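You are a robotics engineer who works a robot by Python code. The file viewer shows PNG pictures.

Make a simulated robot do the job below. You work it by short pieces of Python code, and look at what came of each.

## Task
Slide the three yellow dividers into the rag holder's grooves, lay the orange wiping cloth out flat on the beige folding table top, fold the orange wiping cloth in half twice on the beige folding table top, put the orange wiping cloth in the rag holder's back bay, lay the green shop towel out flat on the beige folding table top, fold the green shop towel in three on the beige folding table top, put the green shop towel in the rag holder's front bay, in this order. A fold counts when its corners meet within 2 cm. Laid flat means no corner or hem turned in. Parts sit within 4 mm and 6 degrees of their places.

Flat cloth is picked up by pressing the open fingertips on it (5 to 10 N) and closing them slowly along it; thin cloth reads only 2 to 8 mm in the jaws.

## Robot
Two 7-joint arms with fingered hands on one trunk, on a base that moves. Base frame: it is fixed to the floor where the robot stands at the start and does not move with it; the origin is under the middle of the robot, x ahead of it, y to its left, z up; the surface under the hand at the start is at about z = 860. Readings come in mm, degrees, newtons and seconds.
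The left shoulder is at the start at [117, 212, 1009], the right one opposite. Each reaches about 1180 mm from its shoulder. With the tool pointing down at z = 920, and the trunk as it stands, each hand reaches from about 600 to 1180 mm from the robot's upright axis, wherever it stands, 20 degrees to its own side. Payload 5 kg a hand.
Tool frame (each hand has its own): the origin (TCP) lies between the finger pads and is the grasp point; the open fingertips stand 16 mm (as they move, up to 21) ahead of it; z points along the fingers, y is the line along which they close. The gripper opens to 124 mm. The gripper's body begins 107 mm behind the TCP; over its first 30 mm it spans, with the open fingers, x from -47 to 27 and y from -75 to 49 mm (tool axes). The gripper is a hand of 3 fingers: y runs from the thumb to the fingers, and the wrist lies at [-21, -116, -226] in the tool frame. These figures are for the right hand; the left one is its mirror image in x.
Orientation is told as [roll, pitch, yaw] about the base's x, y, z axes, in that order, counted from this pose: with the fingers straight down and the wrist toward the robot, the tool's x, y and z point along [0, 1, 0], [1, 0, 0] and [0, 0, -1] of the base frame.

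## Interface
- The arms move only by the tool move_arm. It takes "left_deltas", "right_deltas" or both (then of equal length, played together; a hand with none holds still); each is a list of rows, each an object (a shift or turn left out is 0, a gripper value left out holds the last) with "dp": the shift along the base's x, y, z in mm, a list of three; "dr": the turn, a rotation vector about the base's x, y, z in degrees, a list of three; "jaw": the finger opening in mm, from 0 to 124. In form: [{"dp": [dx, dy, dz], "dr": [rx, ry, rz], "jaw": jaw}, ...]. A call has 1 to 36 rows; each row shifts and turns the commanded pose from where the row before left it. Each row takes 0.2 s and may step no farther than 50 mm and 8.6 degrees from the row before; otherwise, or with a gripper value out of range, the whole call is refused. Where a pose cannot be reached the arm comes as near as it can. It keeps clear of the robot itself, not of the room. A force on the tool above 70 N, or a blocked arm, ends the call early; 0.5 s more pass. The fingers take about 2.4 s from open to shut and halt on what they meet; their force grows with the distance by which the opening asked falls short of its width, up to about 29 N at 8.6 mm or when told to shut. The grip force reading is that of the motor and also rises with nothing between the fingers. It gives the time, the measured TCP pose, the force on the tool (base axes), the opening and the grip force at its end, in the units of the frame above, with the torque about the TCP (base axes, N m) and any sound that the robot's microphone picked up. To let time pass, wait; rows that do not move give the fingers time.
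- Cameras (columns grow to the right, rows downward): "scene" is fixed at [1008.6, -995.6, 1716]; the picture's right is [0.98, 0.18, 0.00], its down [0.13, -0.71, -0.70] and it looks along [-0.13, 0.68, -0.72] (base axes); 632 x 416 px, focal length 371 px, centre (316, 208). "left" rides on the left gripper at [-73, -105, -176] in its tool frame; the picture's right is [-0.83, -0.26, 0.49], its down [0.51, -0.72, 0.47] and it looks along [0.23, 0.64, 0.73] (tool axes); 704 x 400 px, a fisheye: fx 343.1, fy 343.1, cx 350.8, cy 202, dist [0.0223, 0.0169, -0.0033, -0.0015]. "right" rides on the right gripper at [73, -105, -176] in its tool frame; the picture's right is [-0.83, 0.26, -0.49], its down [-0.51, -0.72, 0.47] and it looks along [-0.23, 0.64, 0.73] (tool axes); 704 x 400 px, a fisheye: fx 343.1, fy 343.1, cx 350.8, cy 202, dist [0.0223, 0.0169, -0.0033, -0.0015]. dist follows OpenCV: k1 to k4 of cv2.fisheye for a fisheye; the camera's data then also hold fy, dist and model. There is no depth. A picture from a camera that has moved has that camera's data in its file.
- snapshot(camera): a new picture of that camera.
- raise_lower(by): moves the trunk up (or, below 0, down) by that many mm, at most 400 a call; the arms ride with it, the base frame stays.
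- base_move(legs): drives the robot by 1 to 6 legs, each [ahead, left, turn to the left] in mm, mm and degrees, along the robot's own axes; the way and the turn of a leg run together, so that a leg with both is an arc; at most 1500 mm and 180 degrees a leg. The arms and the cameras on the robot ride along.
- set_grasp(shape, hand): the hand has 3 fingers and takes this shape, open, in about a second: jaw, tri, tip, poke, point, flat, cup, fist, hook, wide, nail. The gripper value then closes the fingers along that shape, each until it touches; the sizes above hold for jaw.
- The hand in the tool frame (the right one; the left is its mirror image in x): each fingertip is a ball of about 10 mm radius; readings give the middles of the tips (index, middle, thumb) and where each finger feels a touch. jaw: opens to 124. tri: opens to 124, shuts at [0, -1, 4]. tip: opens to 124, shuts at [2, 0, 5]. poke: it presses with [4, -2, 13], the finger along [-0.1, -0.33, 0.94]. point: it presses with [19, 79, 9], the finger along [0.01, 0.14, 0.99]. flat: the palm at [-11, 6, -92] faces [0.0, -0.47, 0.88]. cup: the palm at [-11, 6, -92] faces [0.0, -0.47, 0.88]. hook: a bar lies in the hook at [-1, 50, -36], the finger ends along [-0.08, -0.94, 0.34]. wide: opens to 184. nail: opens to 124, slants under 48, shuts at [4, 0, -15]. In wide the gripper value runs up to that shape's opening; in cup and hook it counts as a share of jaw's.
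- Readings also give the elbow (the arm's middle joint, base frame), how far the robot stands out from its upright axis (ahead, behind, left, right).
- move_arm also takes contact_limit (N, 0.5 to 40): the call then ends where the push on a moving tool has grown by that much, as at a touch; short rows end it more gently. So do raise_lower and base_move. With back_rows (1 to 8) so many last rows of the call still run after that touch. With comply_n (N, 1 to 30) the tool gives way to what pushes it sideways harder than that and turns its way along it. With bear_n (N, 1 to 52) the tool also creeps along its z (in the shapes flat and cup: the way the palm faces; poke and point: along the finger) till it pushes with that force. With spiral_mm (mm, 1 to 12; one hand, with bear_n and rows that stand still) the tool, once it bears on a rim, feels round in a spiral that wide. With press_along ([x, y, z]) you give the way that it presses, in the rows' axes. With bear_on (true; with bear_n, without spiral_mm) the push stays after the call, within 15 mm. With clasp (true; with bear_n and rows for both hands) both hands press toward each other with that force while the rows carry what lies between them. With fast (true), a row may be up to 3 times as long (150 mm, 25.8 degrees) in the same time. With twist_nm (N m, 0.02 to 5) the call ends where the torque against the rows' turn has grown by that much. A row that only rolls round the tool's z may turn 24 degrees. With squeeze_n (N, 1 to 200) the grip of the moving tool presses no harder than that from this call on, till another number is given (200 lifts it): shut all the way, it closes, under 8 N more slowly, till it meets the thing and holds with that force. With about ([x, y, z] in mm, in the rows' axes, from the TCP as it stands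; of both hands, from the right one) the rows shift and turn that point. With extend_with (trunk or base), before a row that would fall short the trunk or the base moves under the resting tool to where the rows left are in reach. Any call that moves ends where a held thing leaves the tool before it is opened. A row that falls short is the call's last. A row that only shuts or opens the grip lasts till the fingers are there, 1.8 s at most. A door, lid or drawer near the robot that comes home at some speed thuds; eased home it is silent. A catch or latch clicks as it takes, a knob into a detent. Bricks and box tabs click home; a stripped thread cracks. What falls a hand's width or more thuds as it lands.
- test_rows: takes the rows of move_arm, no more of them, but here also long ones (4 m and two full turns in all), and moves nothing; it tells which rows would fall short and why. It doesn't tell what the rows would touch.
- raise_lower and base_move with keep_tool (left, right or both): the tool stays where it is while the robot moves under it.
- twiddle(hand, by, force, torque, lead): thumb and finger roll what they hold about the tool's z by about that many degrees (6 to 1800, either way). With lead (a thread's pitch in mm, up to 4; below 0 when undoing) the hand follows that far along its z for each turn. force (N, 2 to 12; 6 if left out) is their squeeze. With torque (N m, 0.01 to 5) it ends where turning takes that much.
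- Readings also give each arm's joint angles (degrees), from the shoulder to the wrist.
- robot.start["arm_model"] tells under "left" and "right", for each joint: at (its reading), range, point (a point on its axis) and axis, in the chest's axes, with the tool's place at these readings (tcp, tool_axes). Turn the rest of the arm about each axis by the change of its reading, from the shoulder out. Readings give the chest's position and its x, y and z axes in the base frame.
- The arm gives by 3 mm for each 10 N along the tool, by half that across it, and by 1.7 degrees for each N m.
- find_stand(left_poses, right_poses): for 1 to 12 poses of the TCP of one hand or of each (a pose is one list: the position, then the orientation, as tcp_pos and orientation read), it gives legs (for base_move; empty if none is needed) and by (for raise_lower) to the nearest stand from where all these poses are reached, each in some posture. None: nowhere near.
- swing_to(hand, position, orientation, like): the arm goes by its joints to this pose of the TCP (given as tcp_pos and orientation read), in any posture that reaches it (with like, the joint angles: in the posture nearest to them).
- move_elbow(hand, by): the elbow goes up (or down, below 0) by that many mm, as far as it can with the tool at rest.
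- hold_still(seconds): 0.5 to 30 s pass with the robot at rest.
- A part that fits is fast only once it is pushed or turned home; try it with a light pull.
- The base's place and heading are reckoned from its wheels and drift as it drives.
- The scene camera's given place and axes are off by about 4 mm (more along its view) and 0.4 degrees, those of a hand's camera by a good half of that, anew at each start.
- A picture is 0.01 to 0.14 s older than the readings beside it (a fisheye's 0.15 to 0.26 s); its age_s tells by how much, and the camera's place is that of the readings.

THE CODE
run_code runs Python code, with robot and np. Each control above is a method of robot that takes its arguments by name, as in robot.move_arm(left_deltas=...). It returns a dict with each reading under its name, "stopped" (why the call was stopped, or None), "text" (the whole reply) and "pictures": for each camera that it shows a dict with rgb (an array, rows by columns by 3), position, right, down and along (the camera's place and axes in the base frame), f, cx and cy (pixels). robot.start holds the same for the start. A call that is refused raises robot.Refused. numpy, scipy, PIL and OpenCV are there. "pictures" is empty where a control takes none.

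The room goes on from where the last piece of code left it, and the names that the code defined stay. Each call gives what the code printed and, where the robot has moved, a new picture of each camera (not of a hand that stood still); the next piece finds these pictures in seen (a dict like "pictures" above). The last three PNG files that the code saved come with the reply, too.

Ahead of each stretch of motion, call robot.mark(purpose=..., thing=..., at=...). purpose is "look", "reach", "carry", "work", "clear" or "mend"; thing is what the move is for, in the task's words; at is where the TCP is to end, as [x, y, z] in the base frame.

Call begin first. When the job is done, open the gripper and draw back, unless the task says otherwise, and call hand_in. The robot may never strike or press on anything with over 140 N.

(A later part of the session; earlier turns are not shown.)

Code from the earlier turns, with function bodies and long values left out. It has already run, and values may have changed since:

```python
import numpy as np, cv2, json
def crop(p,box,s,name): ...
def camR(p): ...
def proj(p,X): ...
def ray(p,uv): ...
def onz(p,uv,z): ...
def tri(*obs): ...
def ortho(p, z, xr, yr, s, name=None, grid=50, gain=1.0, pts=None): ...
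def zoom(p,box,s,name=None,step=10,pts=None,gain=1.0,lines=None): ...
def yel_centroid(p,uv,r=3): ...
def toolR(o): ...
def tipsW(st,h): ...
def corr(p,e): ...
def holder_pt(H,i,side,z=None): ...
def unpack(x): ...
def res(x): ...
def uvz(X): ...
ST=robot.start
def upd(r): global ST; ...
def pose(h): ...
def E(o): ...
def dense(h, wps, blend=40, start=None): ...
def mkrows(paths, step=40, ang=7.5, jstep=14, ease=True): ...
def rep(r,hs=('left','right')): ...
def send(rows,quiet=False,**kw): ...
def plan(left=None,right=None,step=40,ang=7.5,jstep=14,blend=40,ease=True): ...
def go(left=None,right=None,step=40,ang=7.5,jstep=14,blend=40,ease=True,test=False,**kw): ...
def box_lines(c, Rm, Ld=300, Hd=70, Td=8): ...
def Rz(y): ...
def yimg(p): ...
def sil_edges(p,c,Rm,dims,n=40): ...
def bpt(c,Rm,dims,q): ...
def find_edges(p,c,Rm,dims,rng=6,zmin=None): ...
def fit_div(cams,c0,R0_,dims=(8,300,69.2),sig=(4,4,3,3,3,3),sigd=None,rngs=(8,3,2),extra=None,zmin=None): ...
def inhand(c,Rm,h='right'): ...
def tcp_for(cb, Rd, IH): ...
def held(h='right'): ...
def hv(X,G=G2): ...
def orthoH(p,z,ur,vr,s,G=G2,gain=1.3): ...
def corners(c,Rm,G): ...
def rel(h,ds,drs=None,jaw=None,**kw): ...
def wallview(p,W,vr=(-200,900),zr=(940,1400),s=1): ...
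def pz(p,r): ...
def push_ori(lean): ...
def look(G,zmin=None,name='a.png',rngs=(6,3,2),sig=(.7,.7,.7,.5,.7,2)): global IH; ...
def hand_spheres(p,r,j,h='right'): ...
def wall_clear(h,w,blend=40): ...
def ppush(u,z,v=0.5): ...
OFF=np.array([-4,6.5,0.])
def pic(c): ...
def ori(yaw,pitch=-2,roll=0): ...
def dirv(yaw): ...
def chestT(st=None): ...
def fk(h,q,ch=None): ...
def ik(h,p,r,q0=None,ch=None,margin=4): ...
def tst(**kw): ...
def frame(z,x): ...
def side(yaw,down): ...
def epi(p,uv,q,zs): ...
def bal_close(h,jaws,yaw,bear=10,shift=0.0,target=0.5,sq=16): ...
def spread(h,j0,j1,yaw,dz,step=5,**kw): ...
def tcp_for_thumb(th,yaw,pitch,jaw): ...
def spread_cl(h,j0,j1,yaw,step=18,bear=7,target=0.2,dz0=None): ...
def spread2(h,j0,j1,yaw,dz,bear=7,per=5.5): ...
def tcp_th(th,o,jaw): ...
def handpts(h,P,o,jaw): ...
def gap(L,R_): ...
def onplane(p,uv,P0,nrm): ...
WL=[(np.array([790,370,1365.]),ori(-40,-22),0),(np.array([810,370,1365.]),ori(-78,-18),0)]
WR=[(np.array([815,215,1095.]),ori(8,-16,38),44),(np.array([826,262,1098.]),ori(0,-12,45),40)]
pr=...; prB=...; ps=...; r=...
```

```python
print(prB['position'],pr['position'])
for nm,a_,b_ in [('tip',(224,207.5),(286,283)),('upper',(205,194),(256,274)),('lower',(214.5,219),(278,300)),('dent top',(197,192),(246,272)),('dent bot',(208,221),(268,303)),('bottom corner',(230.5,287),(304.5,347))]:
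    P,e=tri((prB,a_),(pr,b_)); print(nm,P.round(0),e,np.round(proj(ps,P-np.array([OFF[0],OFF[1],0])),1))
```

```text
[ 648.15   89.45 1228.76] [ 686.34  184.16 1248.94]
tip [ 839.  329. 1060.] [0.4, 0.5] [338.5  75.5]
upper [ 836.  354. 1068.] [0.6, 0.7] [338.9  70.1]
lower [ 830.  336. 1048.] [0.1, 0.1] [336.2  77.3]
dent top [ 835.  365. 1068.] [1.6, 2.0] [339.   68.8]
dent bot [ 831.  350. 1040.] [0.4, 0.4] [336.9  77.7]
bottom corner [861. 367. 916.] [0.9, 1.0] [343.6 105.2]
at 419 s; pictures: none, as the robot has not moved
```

```python
oR=ori(0,-6,45)
WR=[(np.array([836,305,1070.]),oR,30),(np.array([837,342,1058.]),oR,26)]
r=tst(right=WR,step=16,blend=14)
if 'every row' in r['text']:
    robot.mark(purpose='reach',thing='orange wiping cloth',at=[837,342,1058])
    r=go(right=WR,step=16,blend=14); print(ST['right_elbow'],tipsW(ST,'right').round(0))
    pr=pic('right'); ps=pic('scene'); pl=pic('left')
    zoom(pr,(230,170,420,400),4.4,'a.png',gain=1.7)
    zoom(ps,(305,35,365,110),13,'c.png',gain=1.6)
    print(proj(pr,[839,329,1060]),[np.round(proj(pr,t)) for t in tipsW(ST,'right')])
```

```text
8 rows: every row is in reach
right [835.6, 343.2, 1058.9] [44.7, -6.2, 0.1] F [-0.5, -0.3, -1.1] T [-0.01, 0.02, -0.03] w 29.0 g 0.1
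  | right joints allow a turn about the tool's z of: [310.0, -160.0]
[515.4, -224.2, 1132.7] [[ 856.  353. 1063.]
 [ 860.  334. 1047.]
 [ 811.  346. 1053.]]
[370.94 265.69] [array([343., 239.]), array([374., 253.]), array([335., 306.])]
at 422 s; pictures: scene, right, a.png, c.png
```

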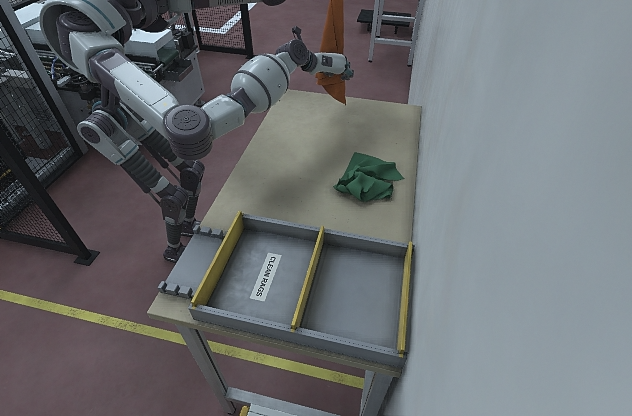

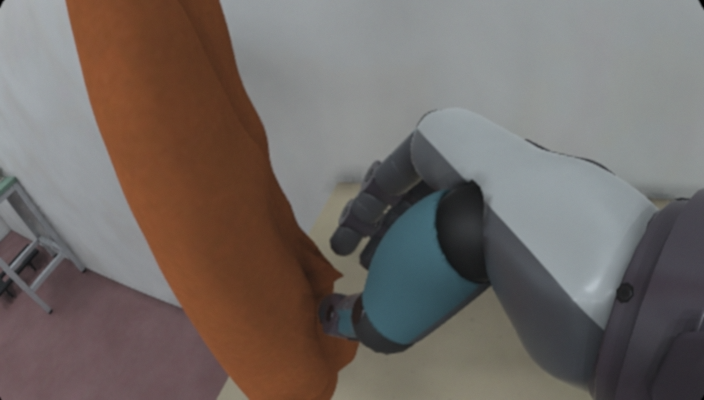

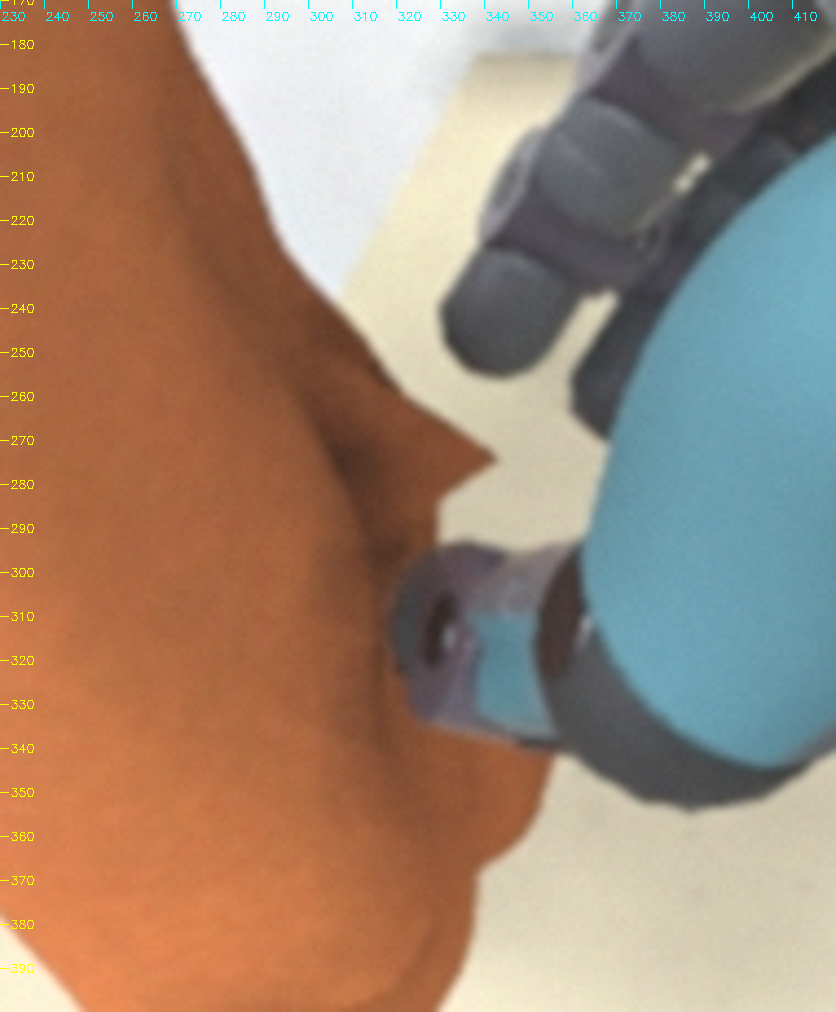

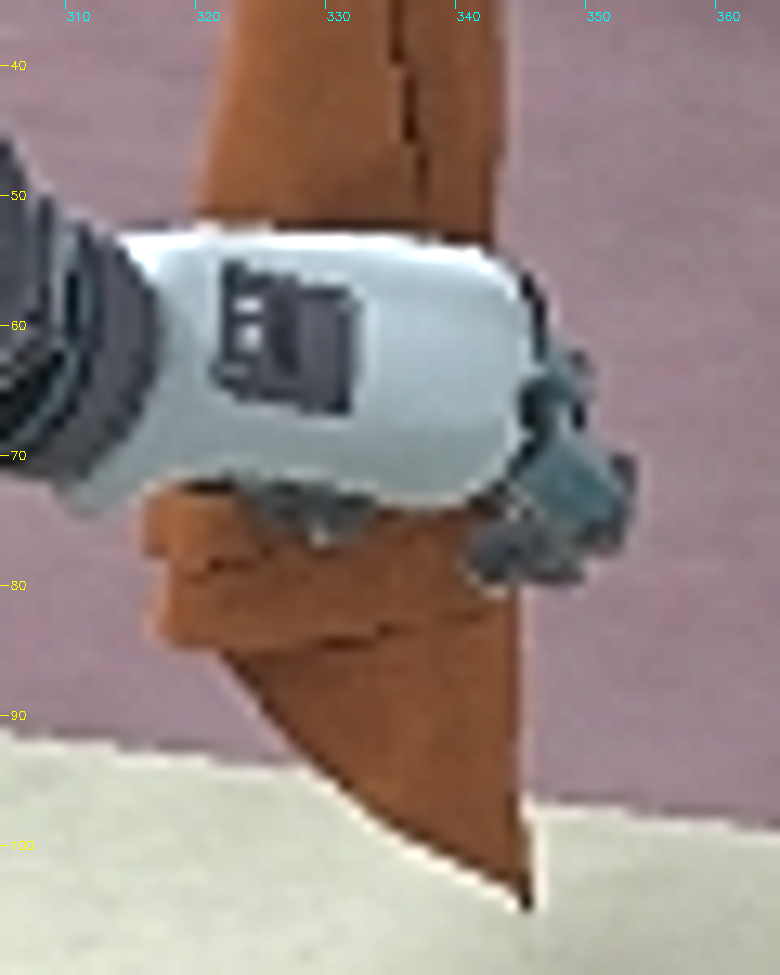

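```python
r=rel('right',[[3,1,1],[3,1,1],[2,1,1],[0,0,0],[0,0,0]],jaw=[22,18,14,14,14],squeeze_n=20); print(tipsW(ST,'right').round(0))
pr=pic('right')
zoom(pr,(260,190,420,370),5.5,'a.png',gain=1.8)
print([np.round(proj(pr,t)) for t in tipsW(ST,'right')])
```

```text
right [842.8, 345.1, 1062.5] [44.8, -6.2, 0.1] F [-0.3, 0.5, 0.7] T [-0.01, -0.02, 0.01] w 15.4 g 0.0
  | right joints allow a turn about the tool's z of: [310.0, -160.0]
[[ 858.  354. 1067.]
 [ 860.  338. 1050.]
 [ 827.  347. 1058.]]
[array([343., 250.]), array([371., 266.]), array([342., 296.])]
at 424 s; pictures: scene, right, a.png
```

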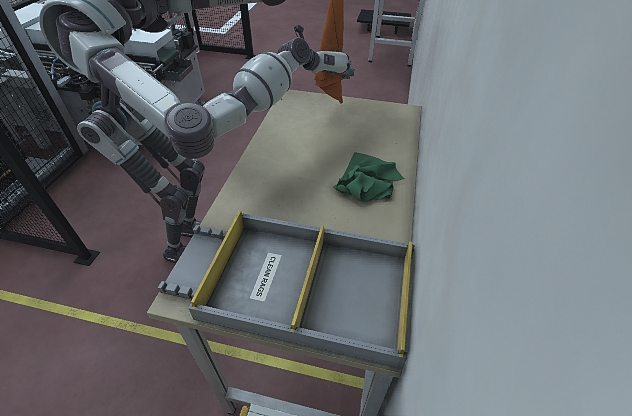

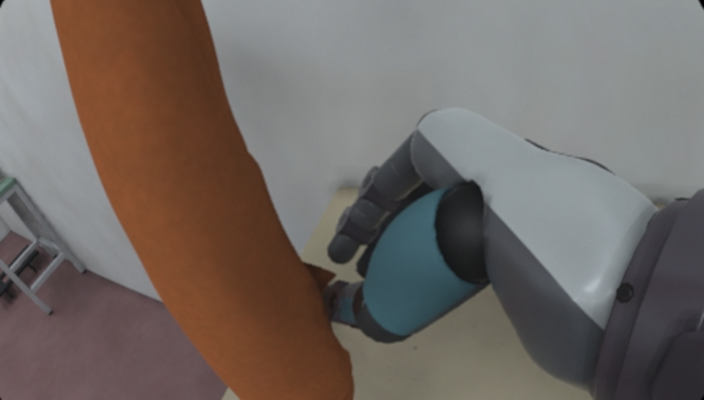

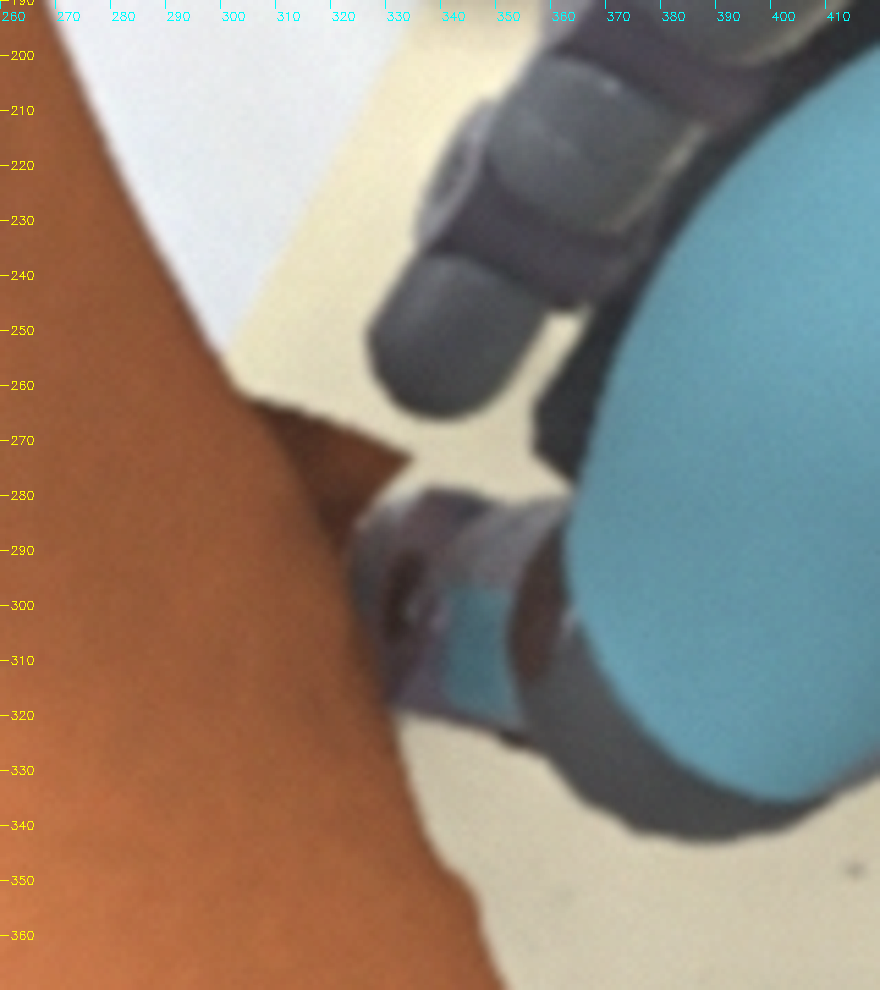

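```python
r=rel('right',[[0,-6,2],[0,-12,3],[0,-12,3],[0,-5,1]],jaw=14)
r=upd(robot.hold_still(seconds=2.5))
pr=pic('right'); ps=pic('scene')
zoom(pr,(230,190,420,390),5,'a.png',gain=1.8)
print(proj(pr,[839,329,1060]),[np.round(proj(pr,t)) for t in tipsW(ST,'right')],tipsW(ST,'right').round(0))
zoom(ps,(305,35,365,110),13,'c.png',gain=1.6)
```

```text
right [843.4, 312.4, 1071.1] [44.8, -6.2, 0.1] F [-0.5, -0.9, -0.5] T [0.01, 0.03, -0.05] w 13.5 g 0.1
  | right joints allow a turn about the tool's z of: [310.0, -40.0]
[325.38 284.43] [array([339., 245.]), array([368., 261.]), array([337., 298.])] [[ 861.  323. 1076.]
 [ 863.  306. 1059.]
 [ 826.  315. 1066.]]
at 429 s; pictures: scene, right, a.png, c.png
```

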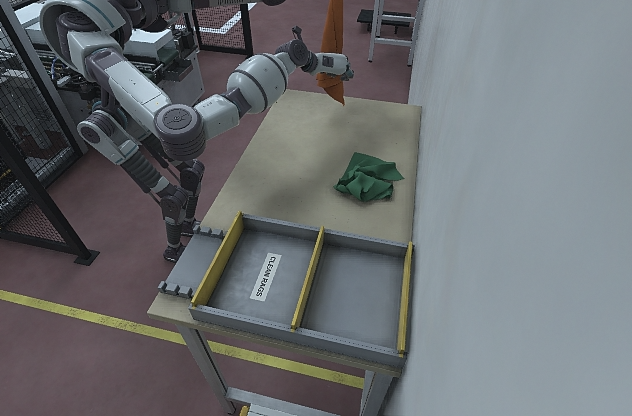

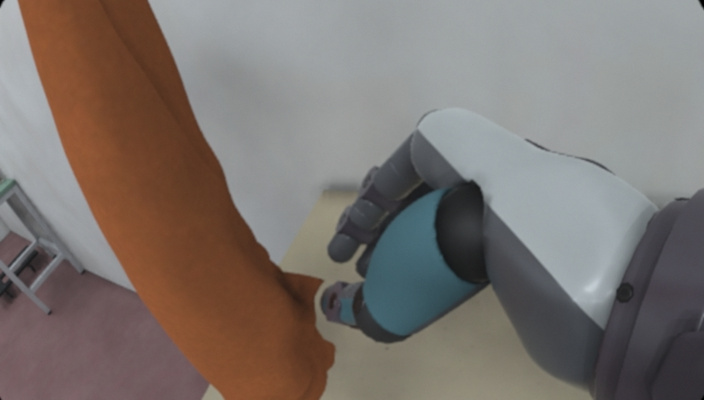

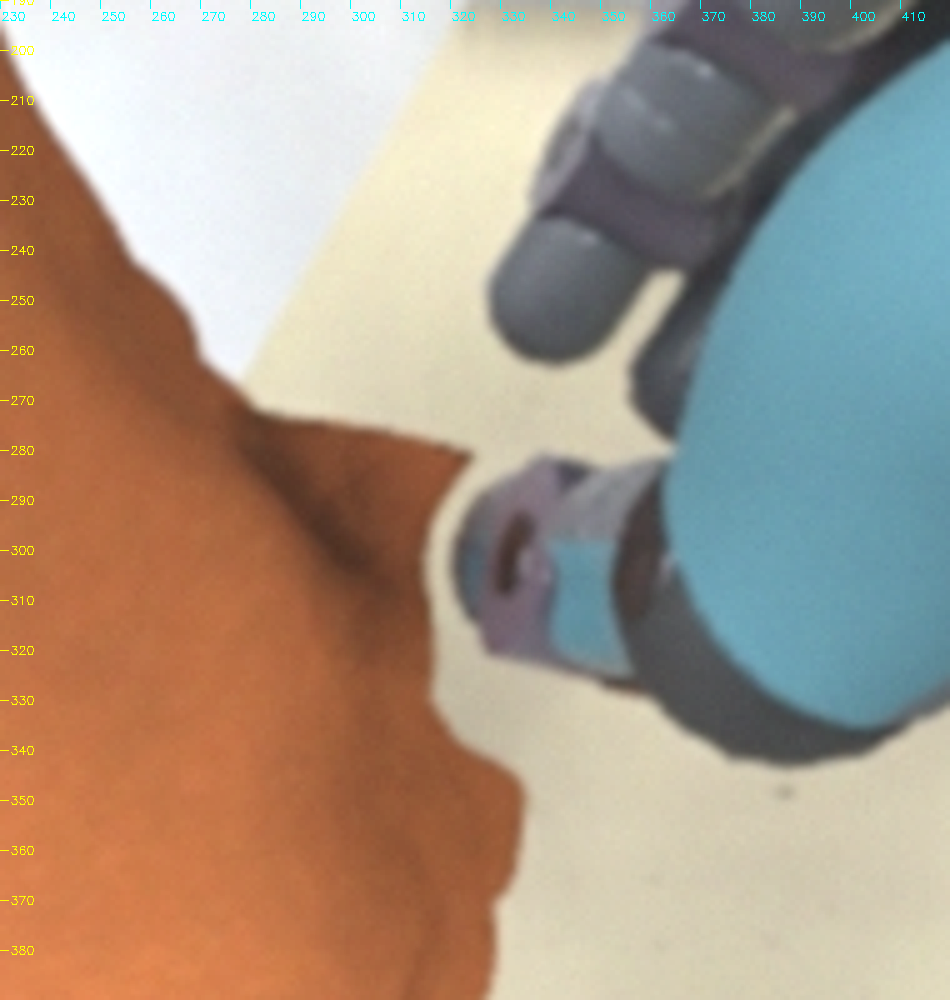

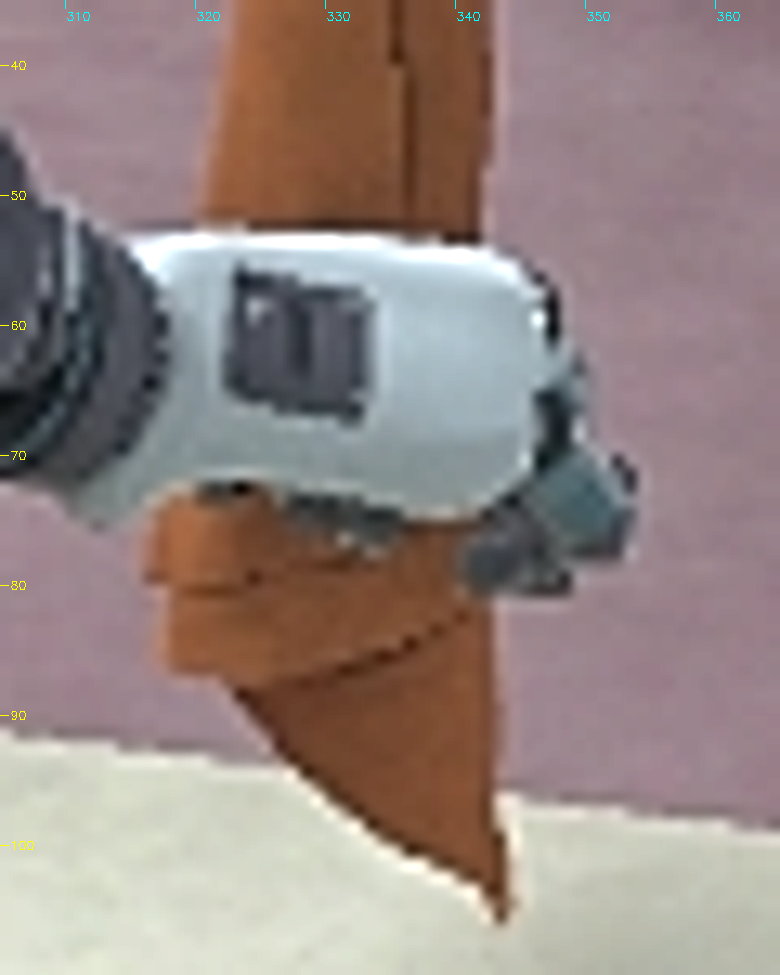

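```python
oR=ori(22,-4,42); pT=tcp_th([822,340,1059],oR,17); print(pT,[p.round(0) for p,_ in handpts('right',pT,oR,17)[:3]])
WR=[(pT+[1,-16,4],oR,17),(pT,oR,17)]
r=tst(right=WR,step=10,blend=6)
if 'every row' in r['text']:
    r=go(right=WR,step=10,blend=6); print(tipsW(ST,'right').round(0))
    pr=pic('right')
    zoom(pr,(260,190,420,370),5.5,'a.png',gain=1.8)
    print(proj(pr,[840,329,1061]),[np.round(proj(pr,t)) for t in tipsW(ST,'right')])
```

```text
[ 839.92  344.35 1063.26] [array([ 822.,  340., 1059.]), array([ 853.,  360., 1066.]), array([ 861.,  344., 1050.])]
6 rows: every row is in reach
right [840.2, 342.8, 1062.2] [41.9, -4.0, 21.8] F [-0.2, -0.1, 0.2] T [0.01, 0.01, 0.02] w 15.1 g 0.0
  | right joints allow a turn about the tool's z of: [170.0, -20.0]
[[ 853.  359. 1066.]
 [ 861.  342. 1050.]
 [ 822.  339. 1058.]]
[367.87 280.71] [array([342., 244.]), array([373., 260.]), array([338., 297.])]
at 431 s; pictures: scene, right, a.png
```

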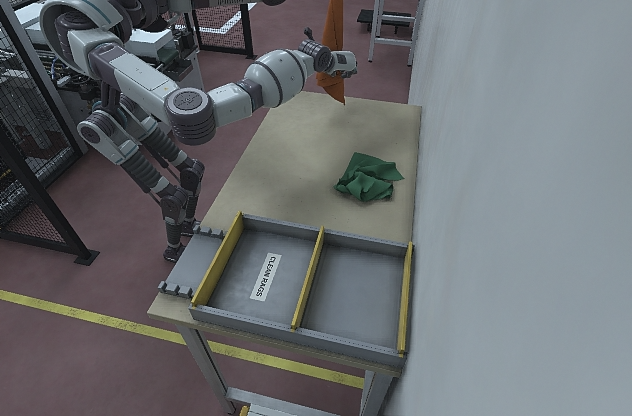

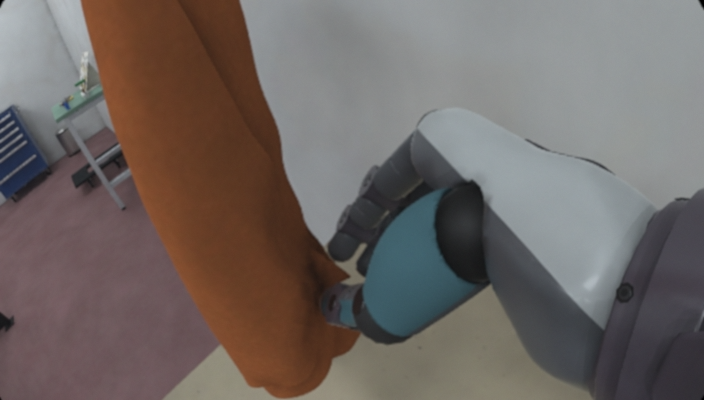

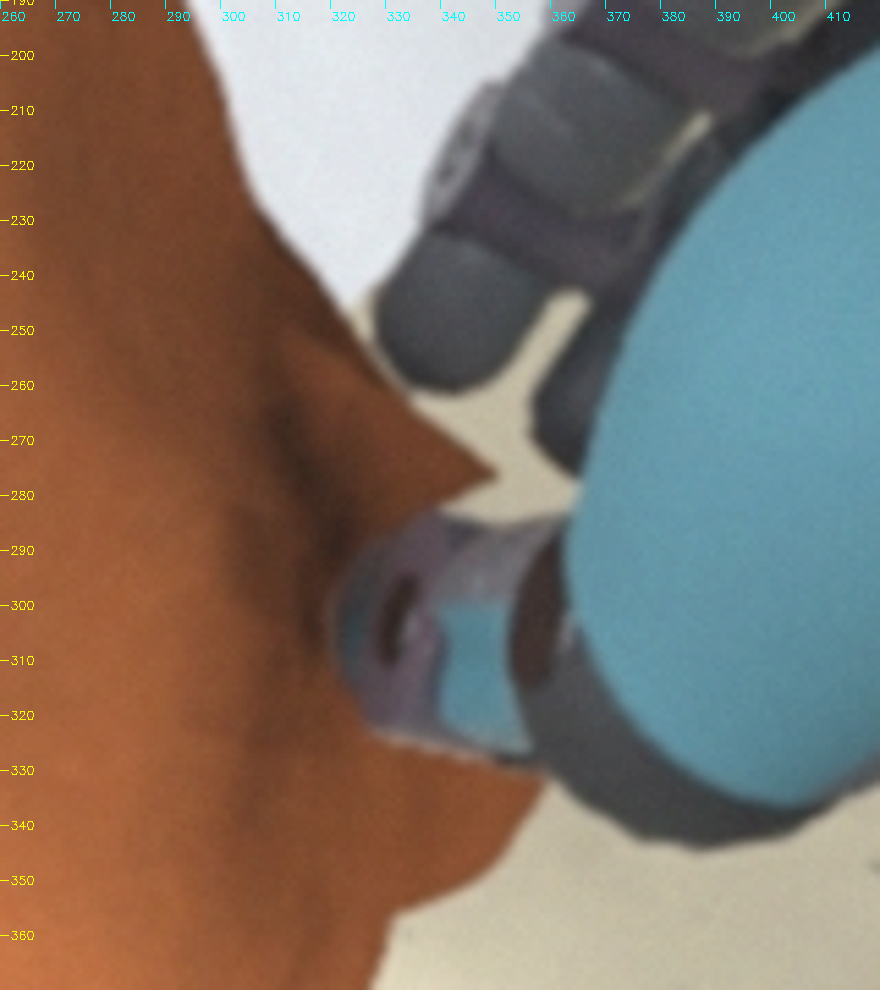

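```python
ax=oR.apply([1,0,0])
r=rel('right',[(-ax*3+[0,2,-2]).tolist(),(-ax*3+[0,2,-1]).tolist(),(-ax*2+[0,1,0]).tolist(),[0,0,0],[0,0,0],[0,0,0]],jaw=[10,4,0,0,0,0],squeeze_n=24); print(tipsW(ST,'right').round(0))
r=rel('right',[[2,-6,2],[3,-14,5],[3,-18,6],[2,-12,4],[0,-4,1]],jaw=0)
pr=pic('right'); ps=pic('scene')
zoom(pr,(220,170,420,390),4.6,'a.png',gain=1.8)
zoom(ps,(295,25,375,110),11,'c.png',gain=1.6)
```

```text
right [834.2, 345.3, 1056.3] [41.9, -4.0, 21.8] F [-0.3, 0.3, -0.5] T [0.01, 0.01, 0.01] w 0.1 g 24.0
  | right joints allow a turn about the tool's z of: [360.0, -20.0]
[[ 832.  357. 1060.]
 [ 840.  338. 1042.]
 [ 829.  345. 1052.]]
right [843.5, 291.6, 1077.4] [41.9, -4.0, 21.8] F [0.2, -0.3, 0.7] T [0.01, -0.03, 0.01] w 0.1 g 23.7
  | right joints allow a turn about the tool's z of: [180.0, -20.0]
at 435 s; pictures: scene, right, a.png, c.png
```

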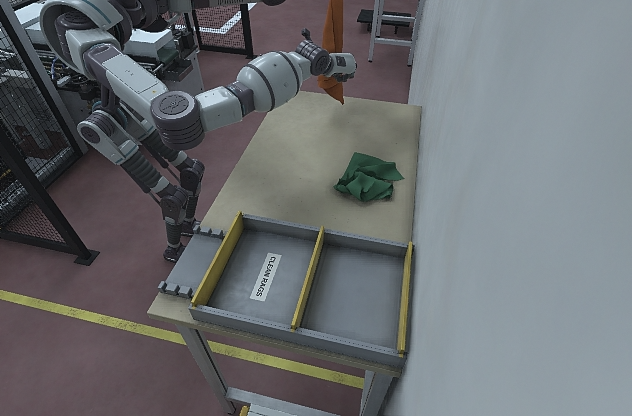

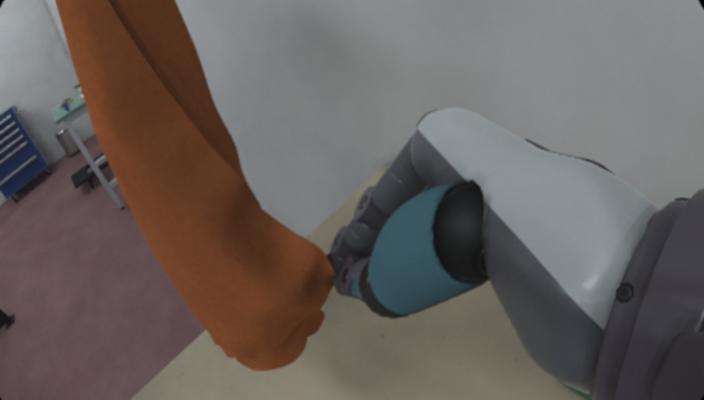

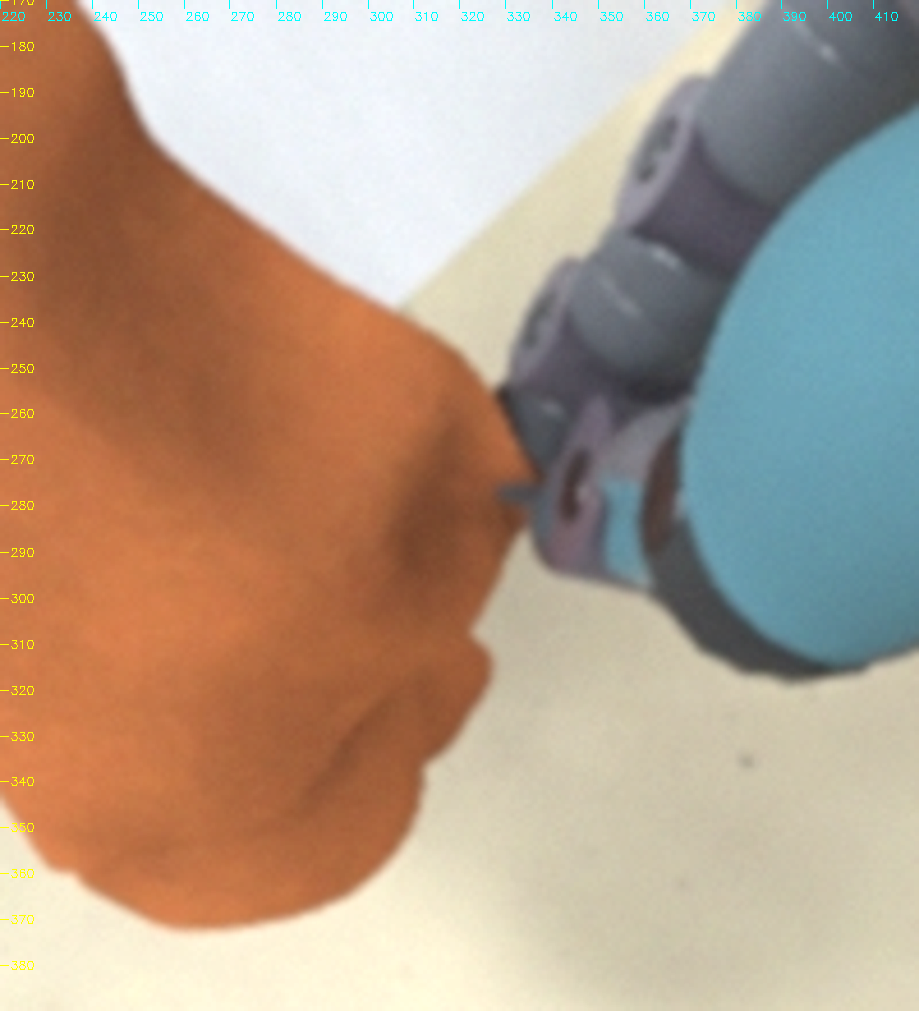

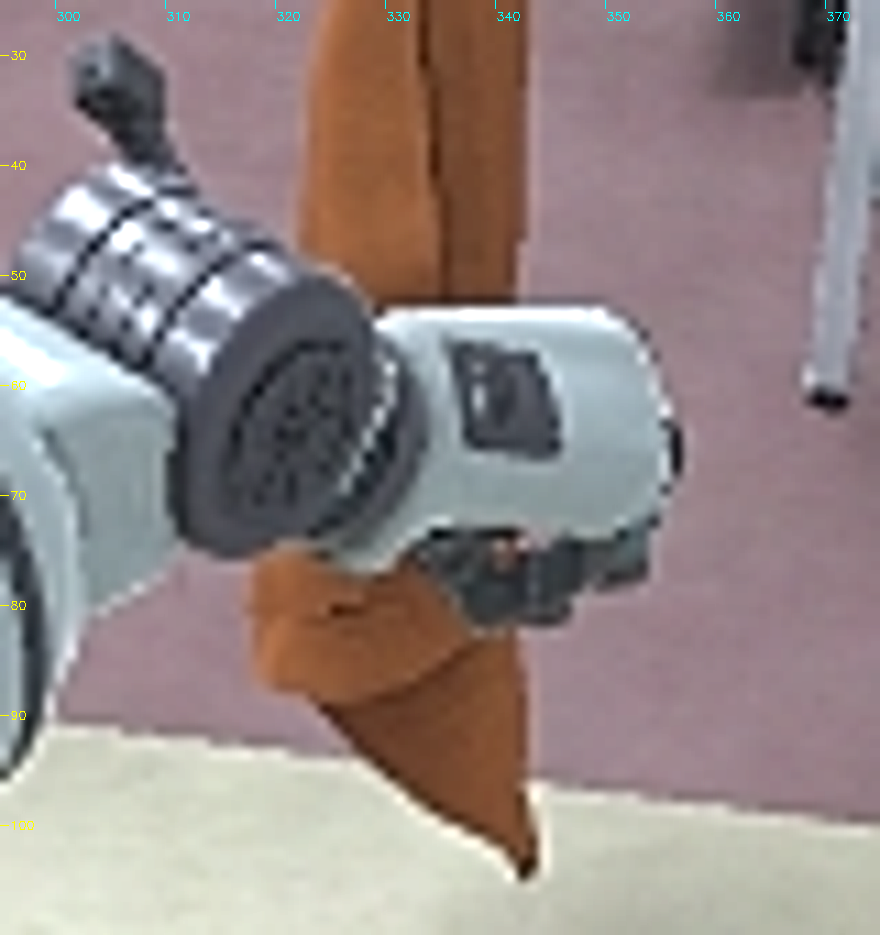

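```python
WL=[(np.array([830,410,1350.]),ori(-52,-15),0),(np.array([860,455,1305.]),ori(-25,-12),0),(np.array([885,480,1265.]),ori(-5,-10),0)]
WR=[(np.array([850,245,1145.]),ori(16,-6,34),0),(np.array([868,205,1215.]),ori(9,-8,22),0),(np.array([885,190,1265.]),ori(3,-10,10),0)]
print([round(np.linalg.norm(a_[0]-b_[0])) for a_,b_ in zip(WL,WR)])
r=tst(left=WL,right=WR,step=20,ang=6,blend=25)
if 'every row' in r['text']:
    robot.mark(purpose='mend',thing='orange wiping cloth',at=[885,190,1265])
    r=go(left=WL,right=WR,step=20,ang=6,blend=25); print(ST['right_elbow'],ST['left_elbow'])
    pr=pic('right'); ps=pic('scene'); pl=pic('left')
    zoom(ps,(290,0,420,150),6,'c.png',gain=1.5)
```

```text
[264, 266, 290]
14 rows: every row is in reach
left [884.3, 481.3, 1263.2] [0.0, -10.0, -5.0] F [-0.3, -0.1, 0.1] T [0.01, 0.01, -0.07] w 0.4 g 20.7
right [884.5, 188.5, 1266.9] [10.0, -9.6, 3.0] F [-0.1, 0.0, -0.6] T [0.02, -0.03, 0.03] w 0.1 g 24.4
  | left joints allow a turn about the tool's z of: [170.0, -160.0] / right joints allow a turn about the tool's z of: [320.0, -40.0]
[508.7, -246.4, 1360.9] [442.9, 756.9, 1233.3]
at 440 s; pictures: scene, right, left, c.png
```

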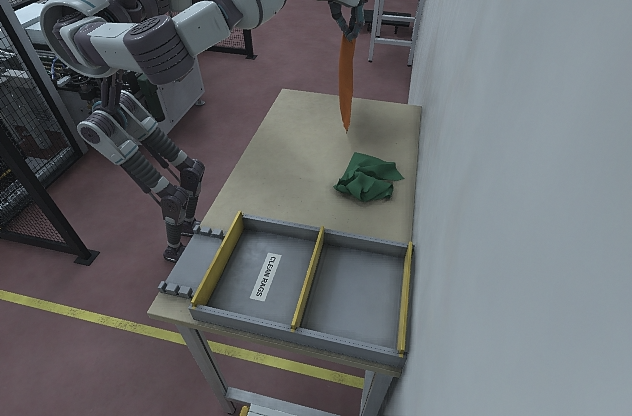

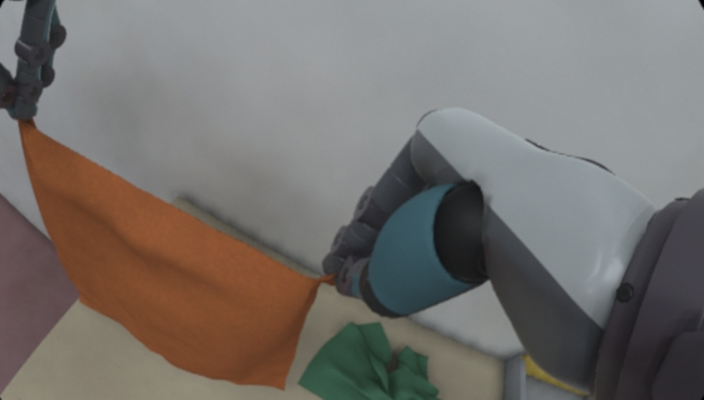

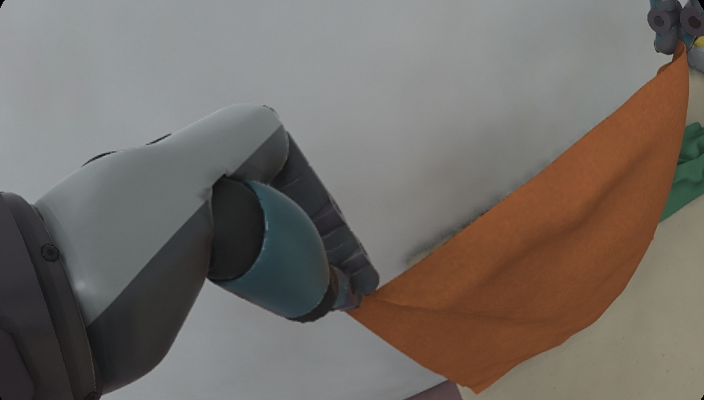

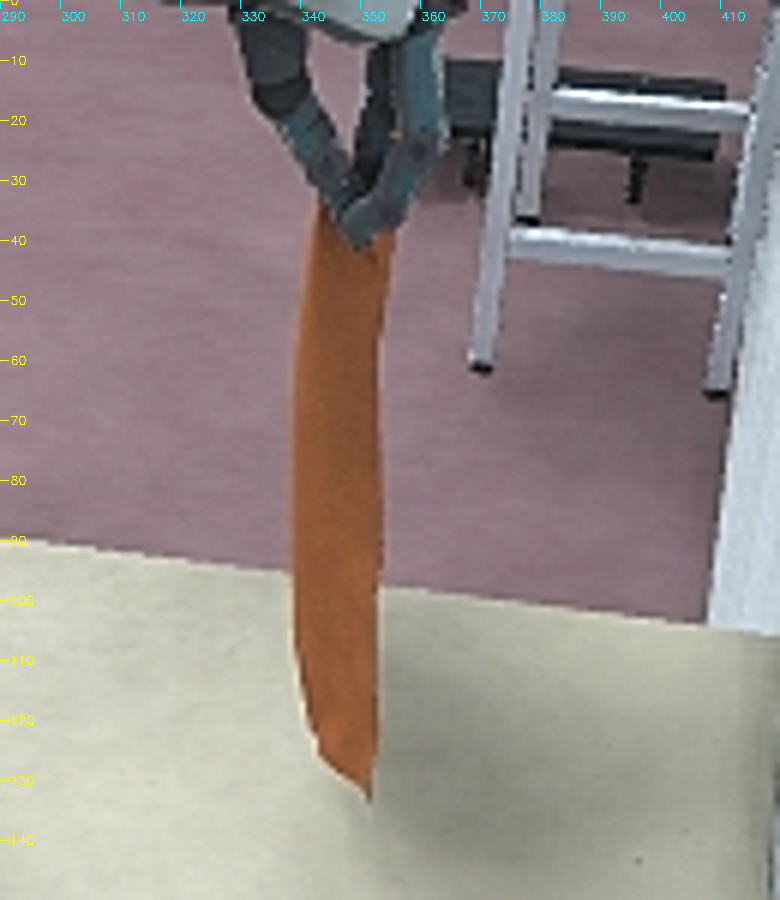

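```python
pr=pic('right'); pl=pic('left')
zoom(pr,(0,90,380,400),2.8,'a.png',gain=1.6)
zoom(pl,(590,0,704,170),6,'b.png',gain=1.8)
zoom(pr,(250,220,370,340),8,'c.png',gain=1.8)
print('hem mid',onplane(pr,(180,213),[884,0,0],[1,0,0]).round(0),'bottom',tri((pr,(283,388)),(ps,(351.5,133))))
```

```text
hem mid [ 884.  312. 1239.] bottom (array([913.52, 162.11, 919.42]), [5.1, 2.1])
at 443 s; pictures: a.png, b.png, c.png
```

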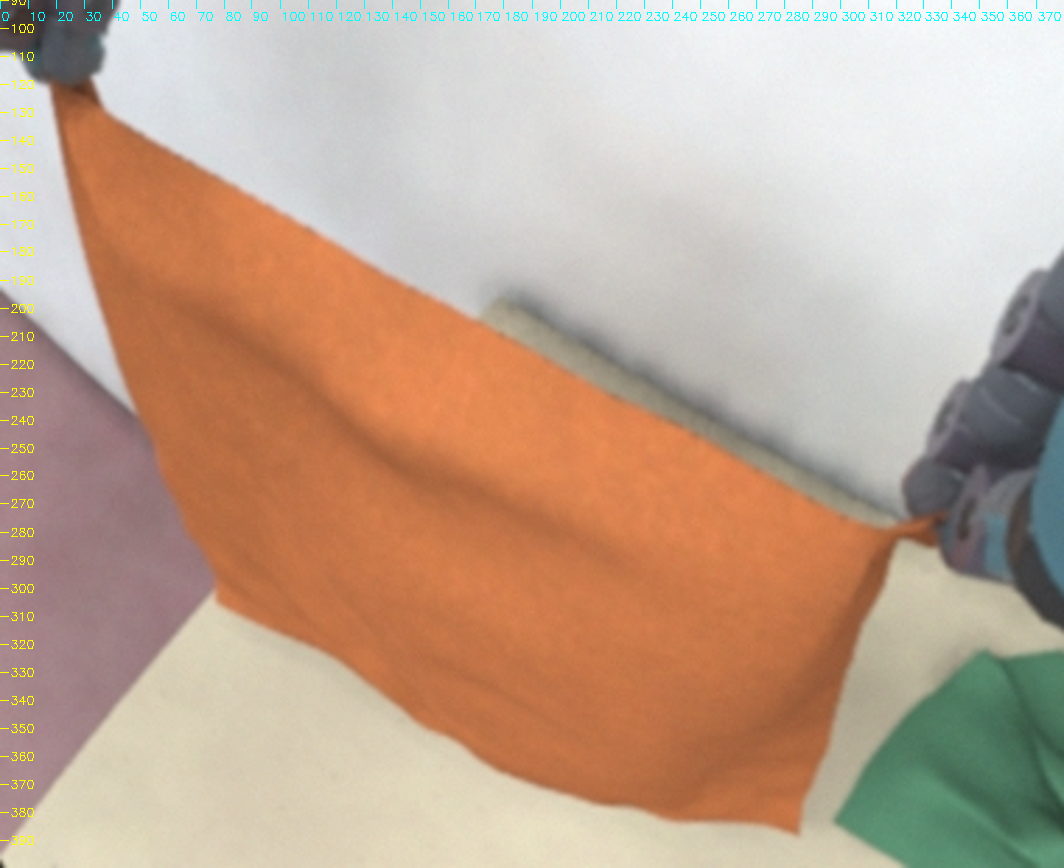

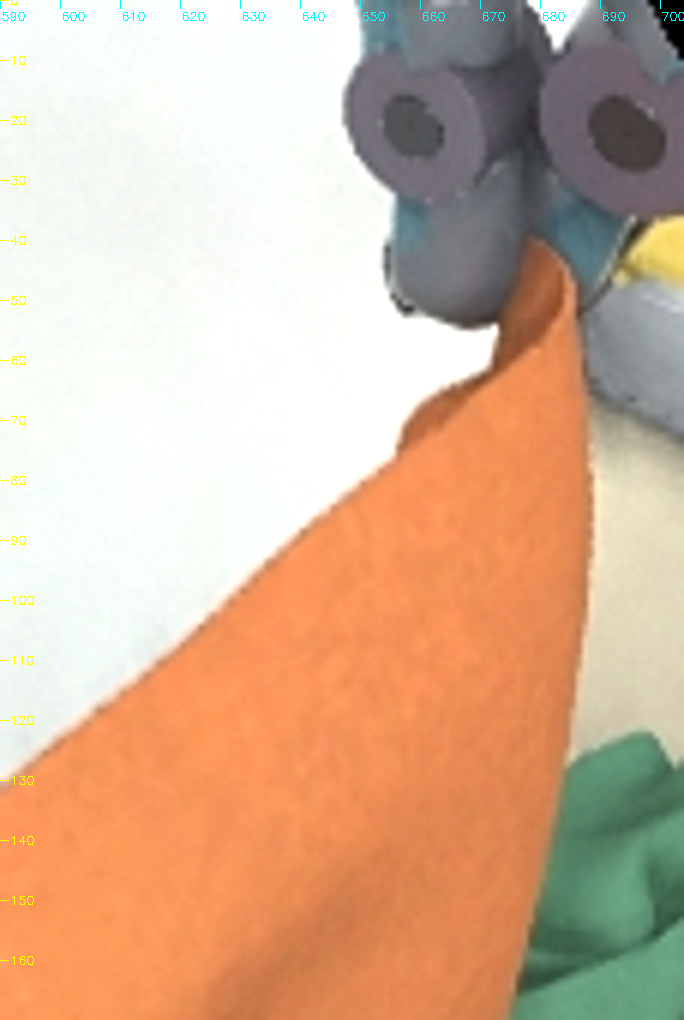

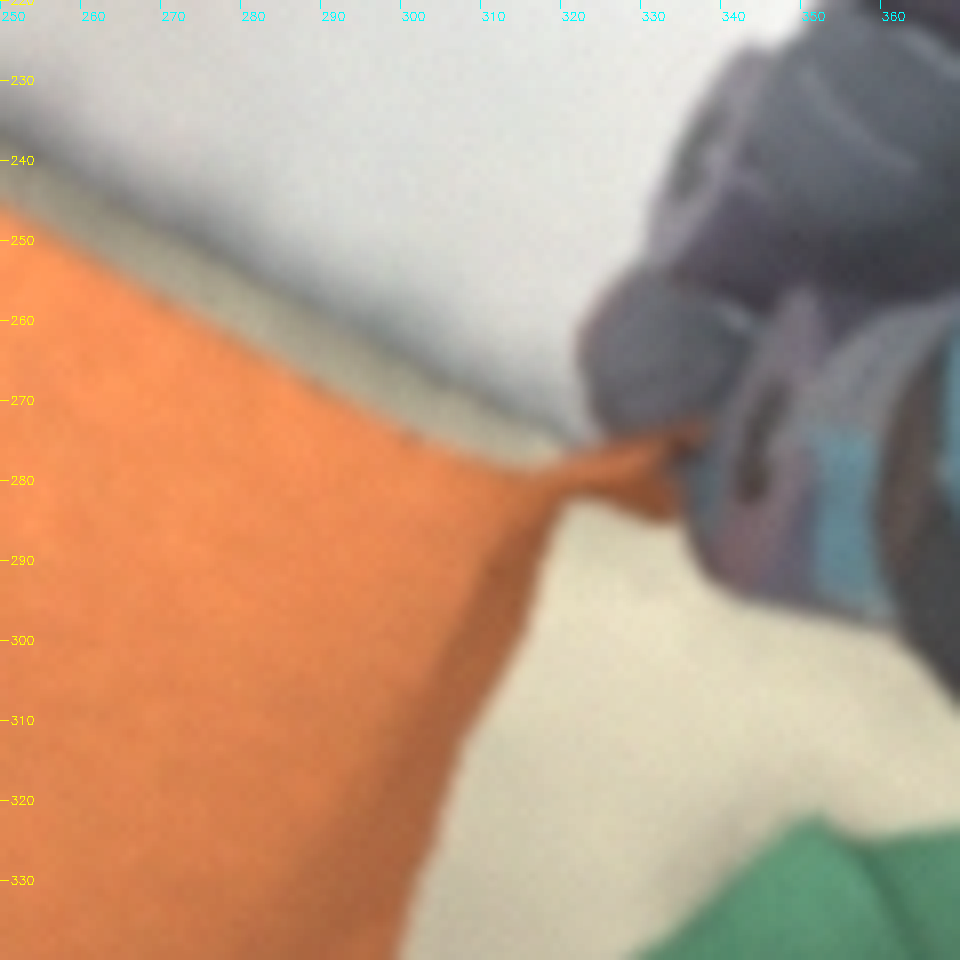

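```python
WL=[(np.array([980,488,1255.]),ori(-3,-10),0),(np.array([1065,492,1225.]),ori(0,-10),0)]
WR=[(np.array([980,187,1255.]),ori(2,-10,10),0),(np.array([1065,185,1225.]),ori(0,-10,10),0)]
r=tst(left=WL,right=WR,step=24,ang=6,blend=25)
WL2=[(np.array([1000,492,1170.]),ori(0,-8),0),(np.array([740,492,915.]),ori(0,-4),0),(np.array([690,492,890.]),ori(0,-2),0)]
if 'every row' in r['text']:
    robot.mark(purpose='mend',thing='orange wiping cloth',at=[690,185,885])
    r=go(left=WL,right=WR,step=24,ang=6,blend=25); print(ST['right_elbow'],ST['left_elbow'])
    pr=pic('right'); ps=pic('scene'); pl=pic('left')
    zoom(ps,(340,0,470,160),6,'c.png',gain=1.5)
    zoom(pr,(0,90,380,400),2.8,'a.png',gain=1.6)
    zoom(pl,(590,0,704,170),6,'b.png',gain=1.8)
```

```text
10 rows: every row is in reach
left [1065.0, 492.8, 1227.3] [-0.1, -9.9, -0.1] F [0.4, -0.3, 0.6] T [-0.03, -0.01, -0.07] w 0.4 g 20.2
right [1063.2, 187.6, 1222.1] [10.2, -10.2, -0.2] F [0.6, 0.5, 0.4] T [-0.02, -0.04, 0.05] w 0.1 g 24.5
  | left joints allow a turn about the tool's z of: [60.0, -90.0] / right joints allow a turn about the tool's z of: [70.0, -20.0]
[565.0, -139.4, 1332.5] [526.0, 640.8, 1253.2]
at 446 s; pictures: scene, right, left, c.png, a.png, b.png
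```

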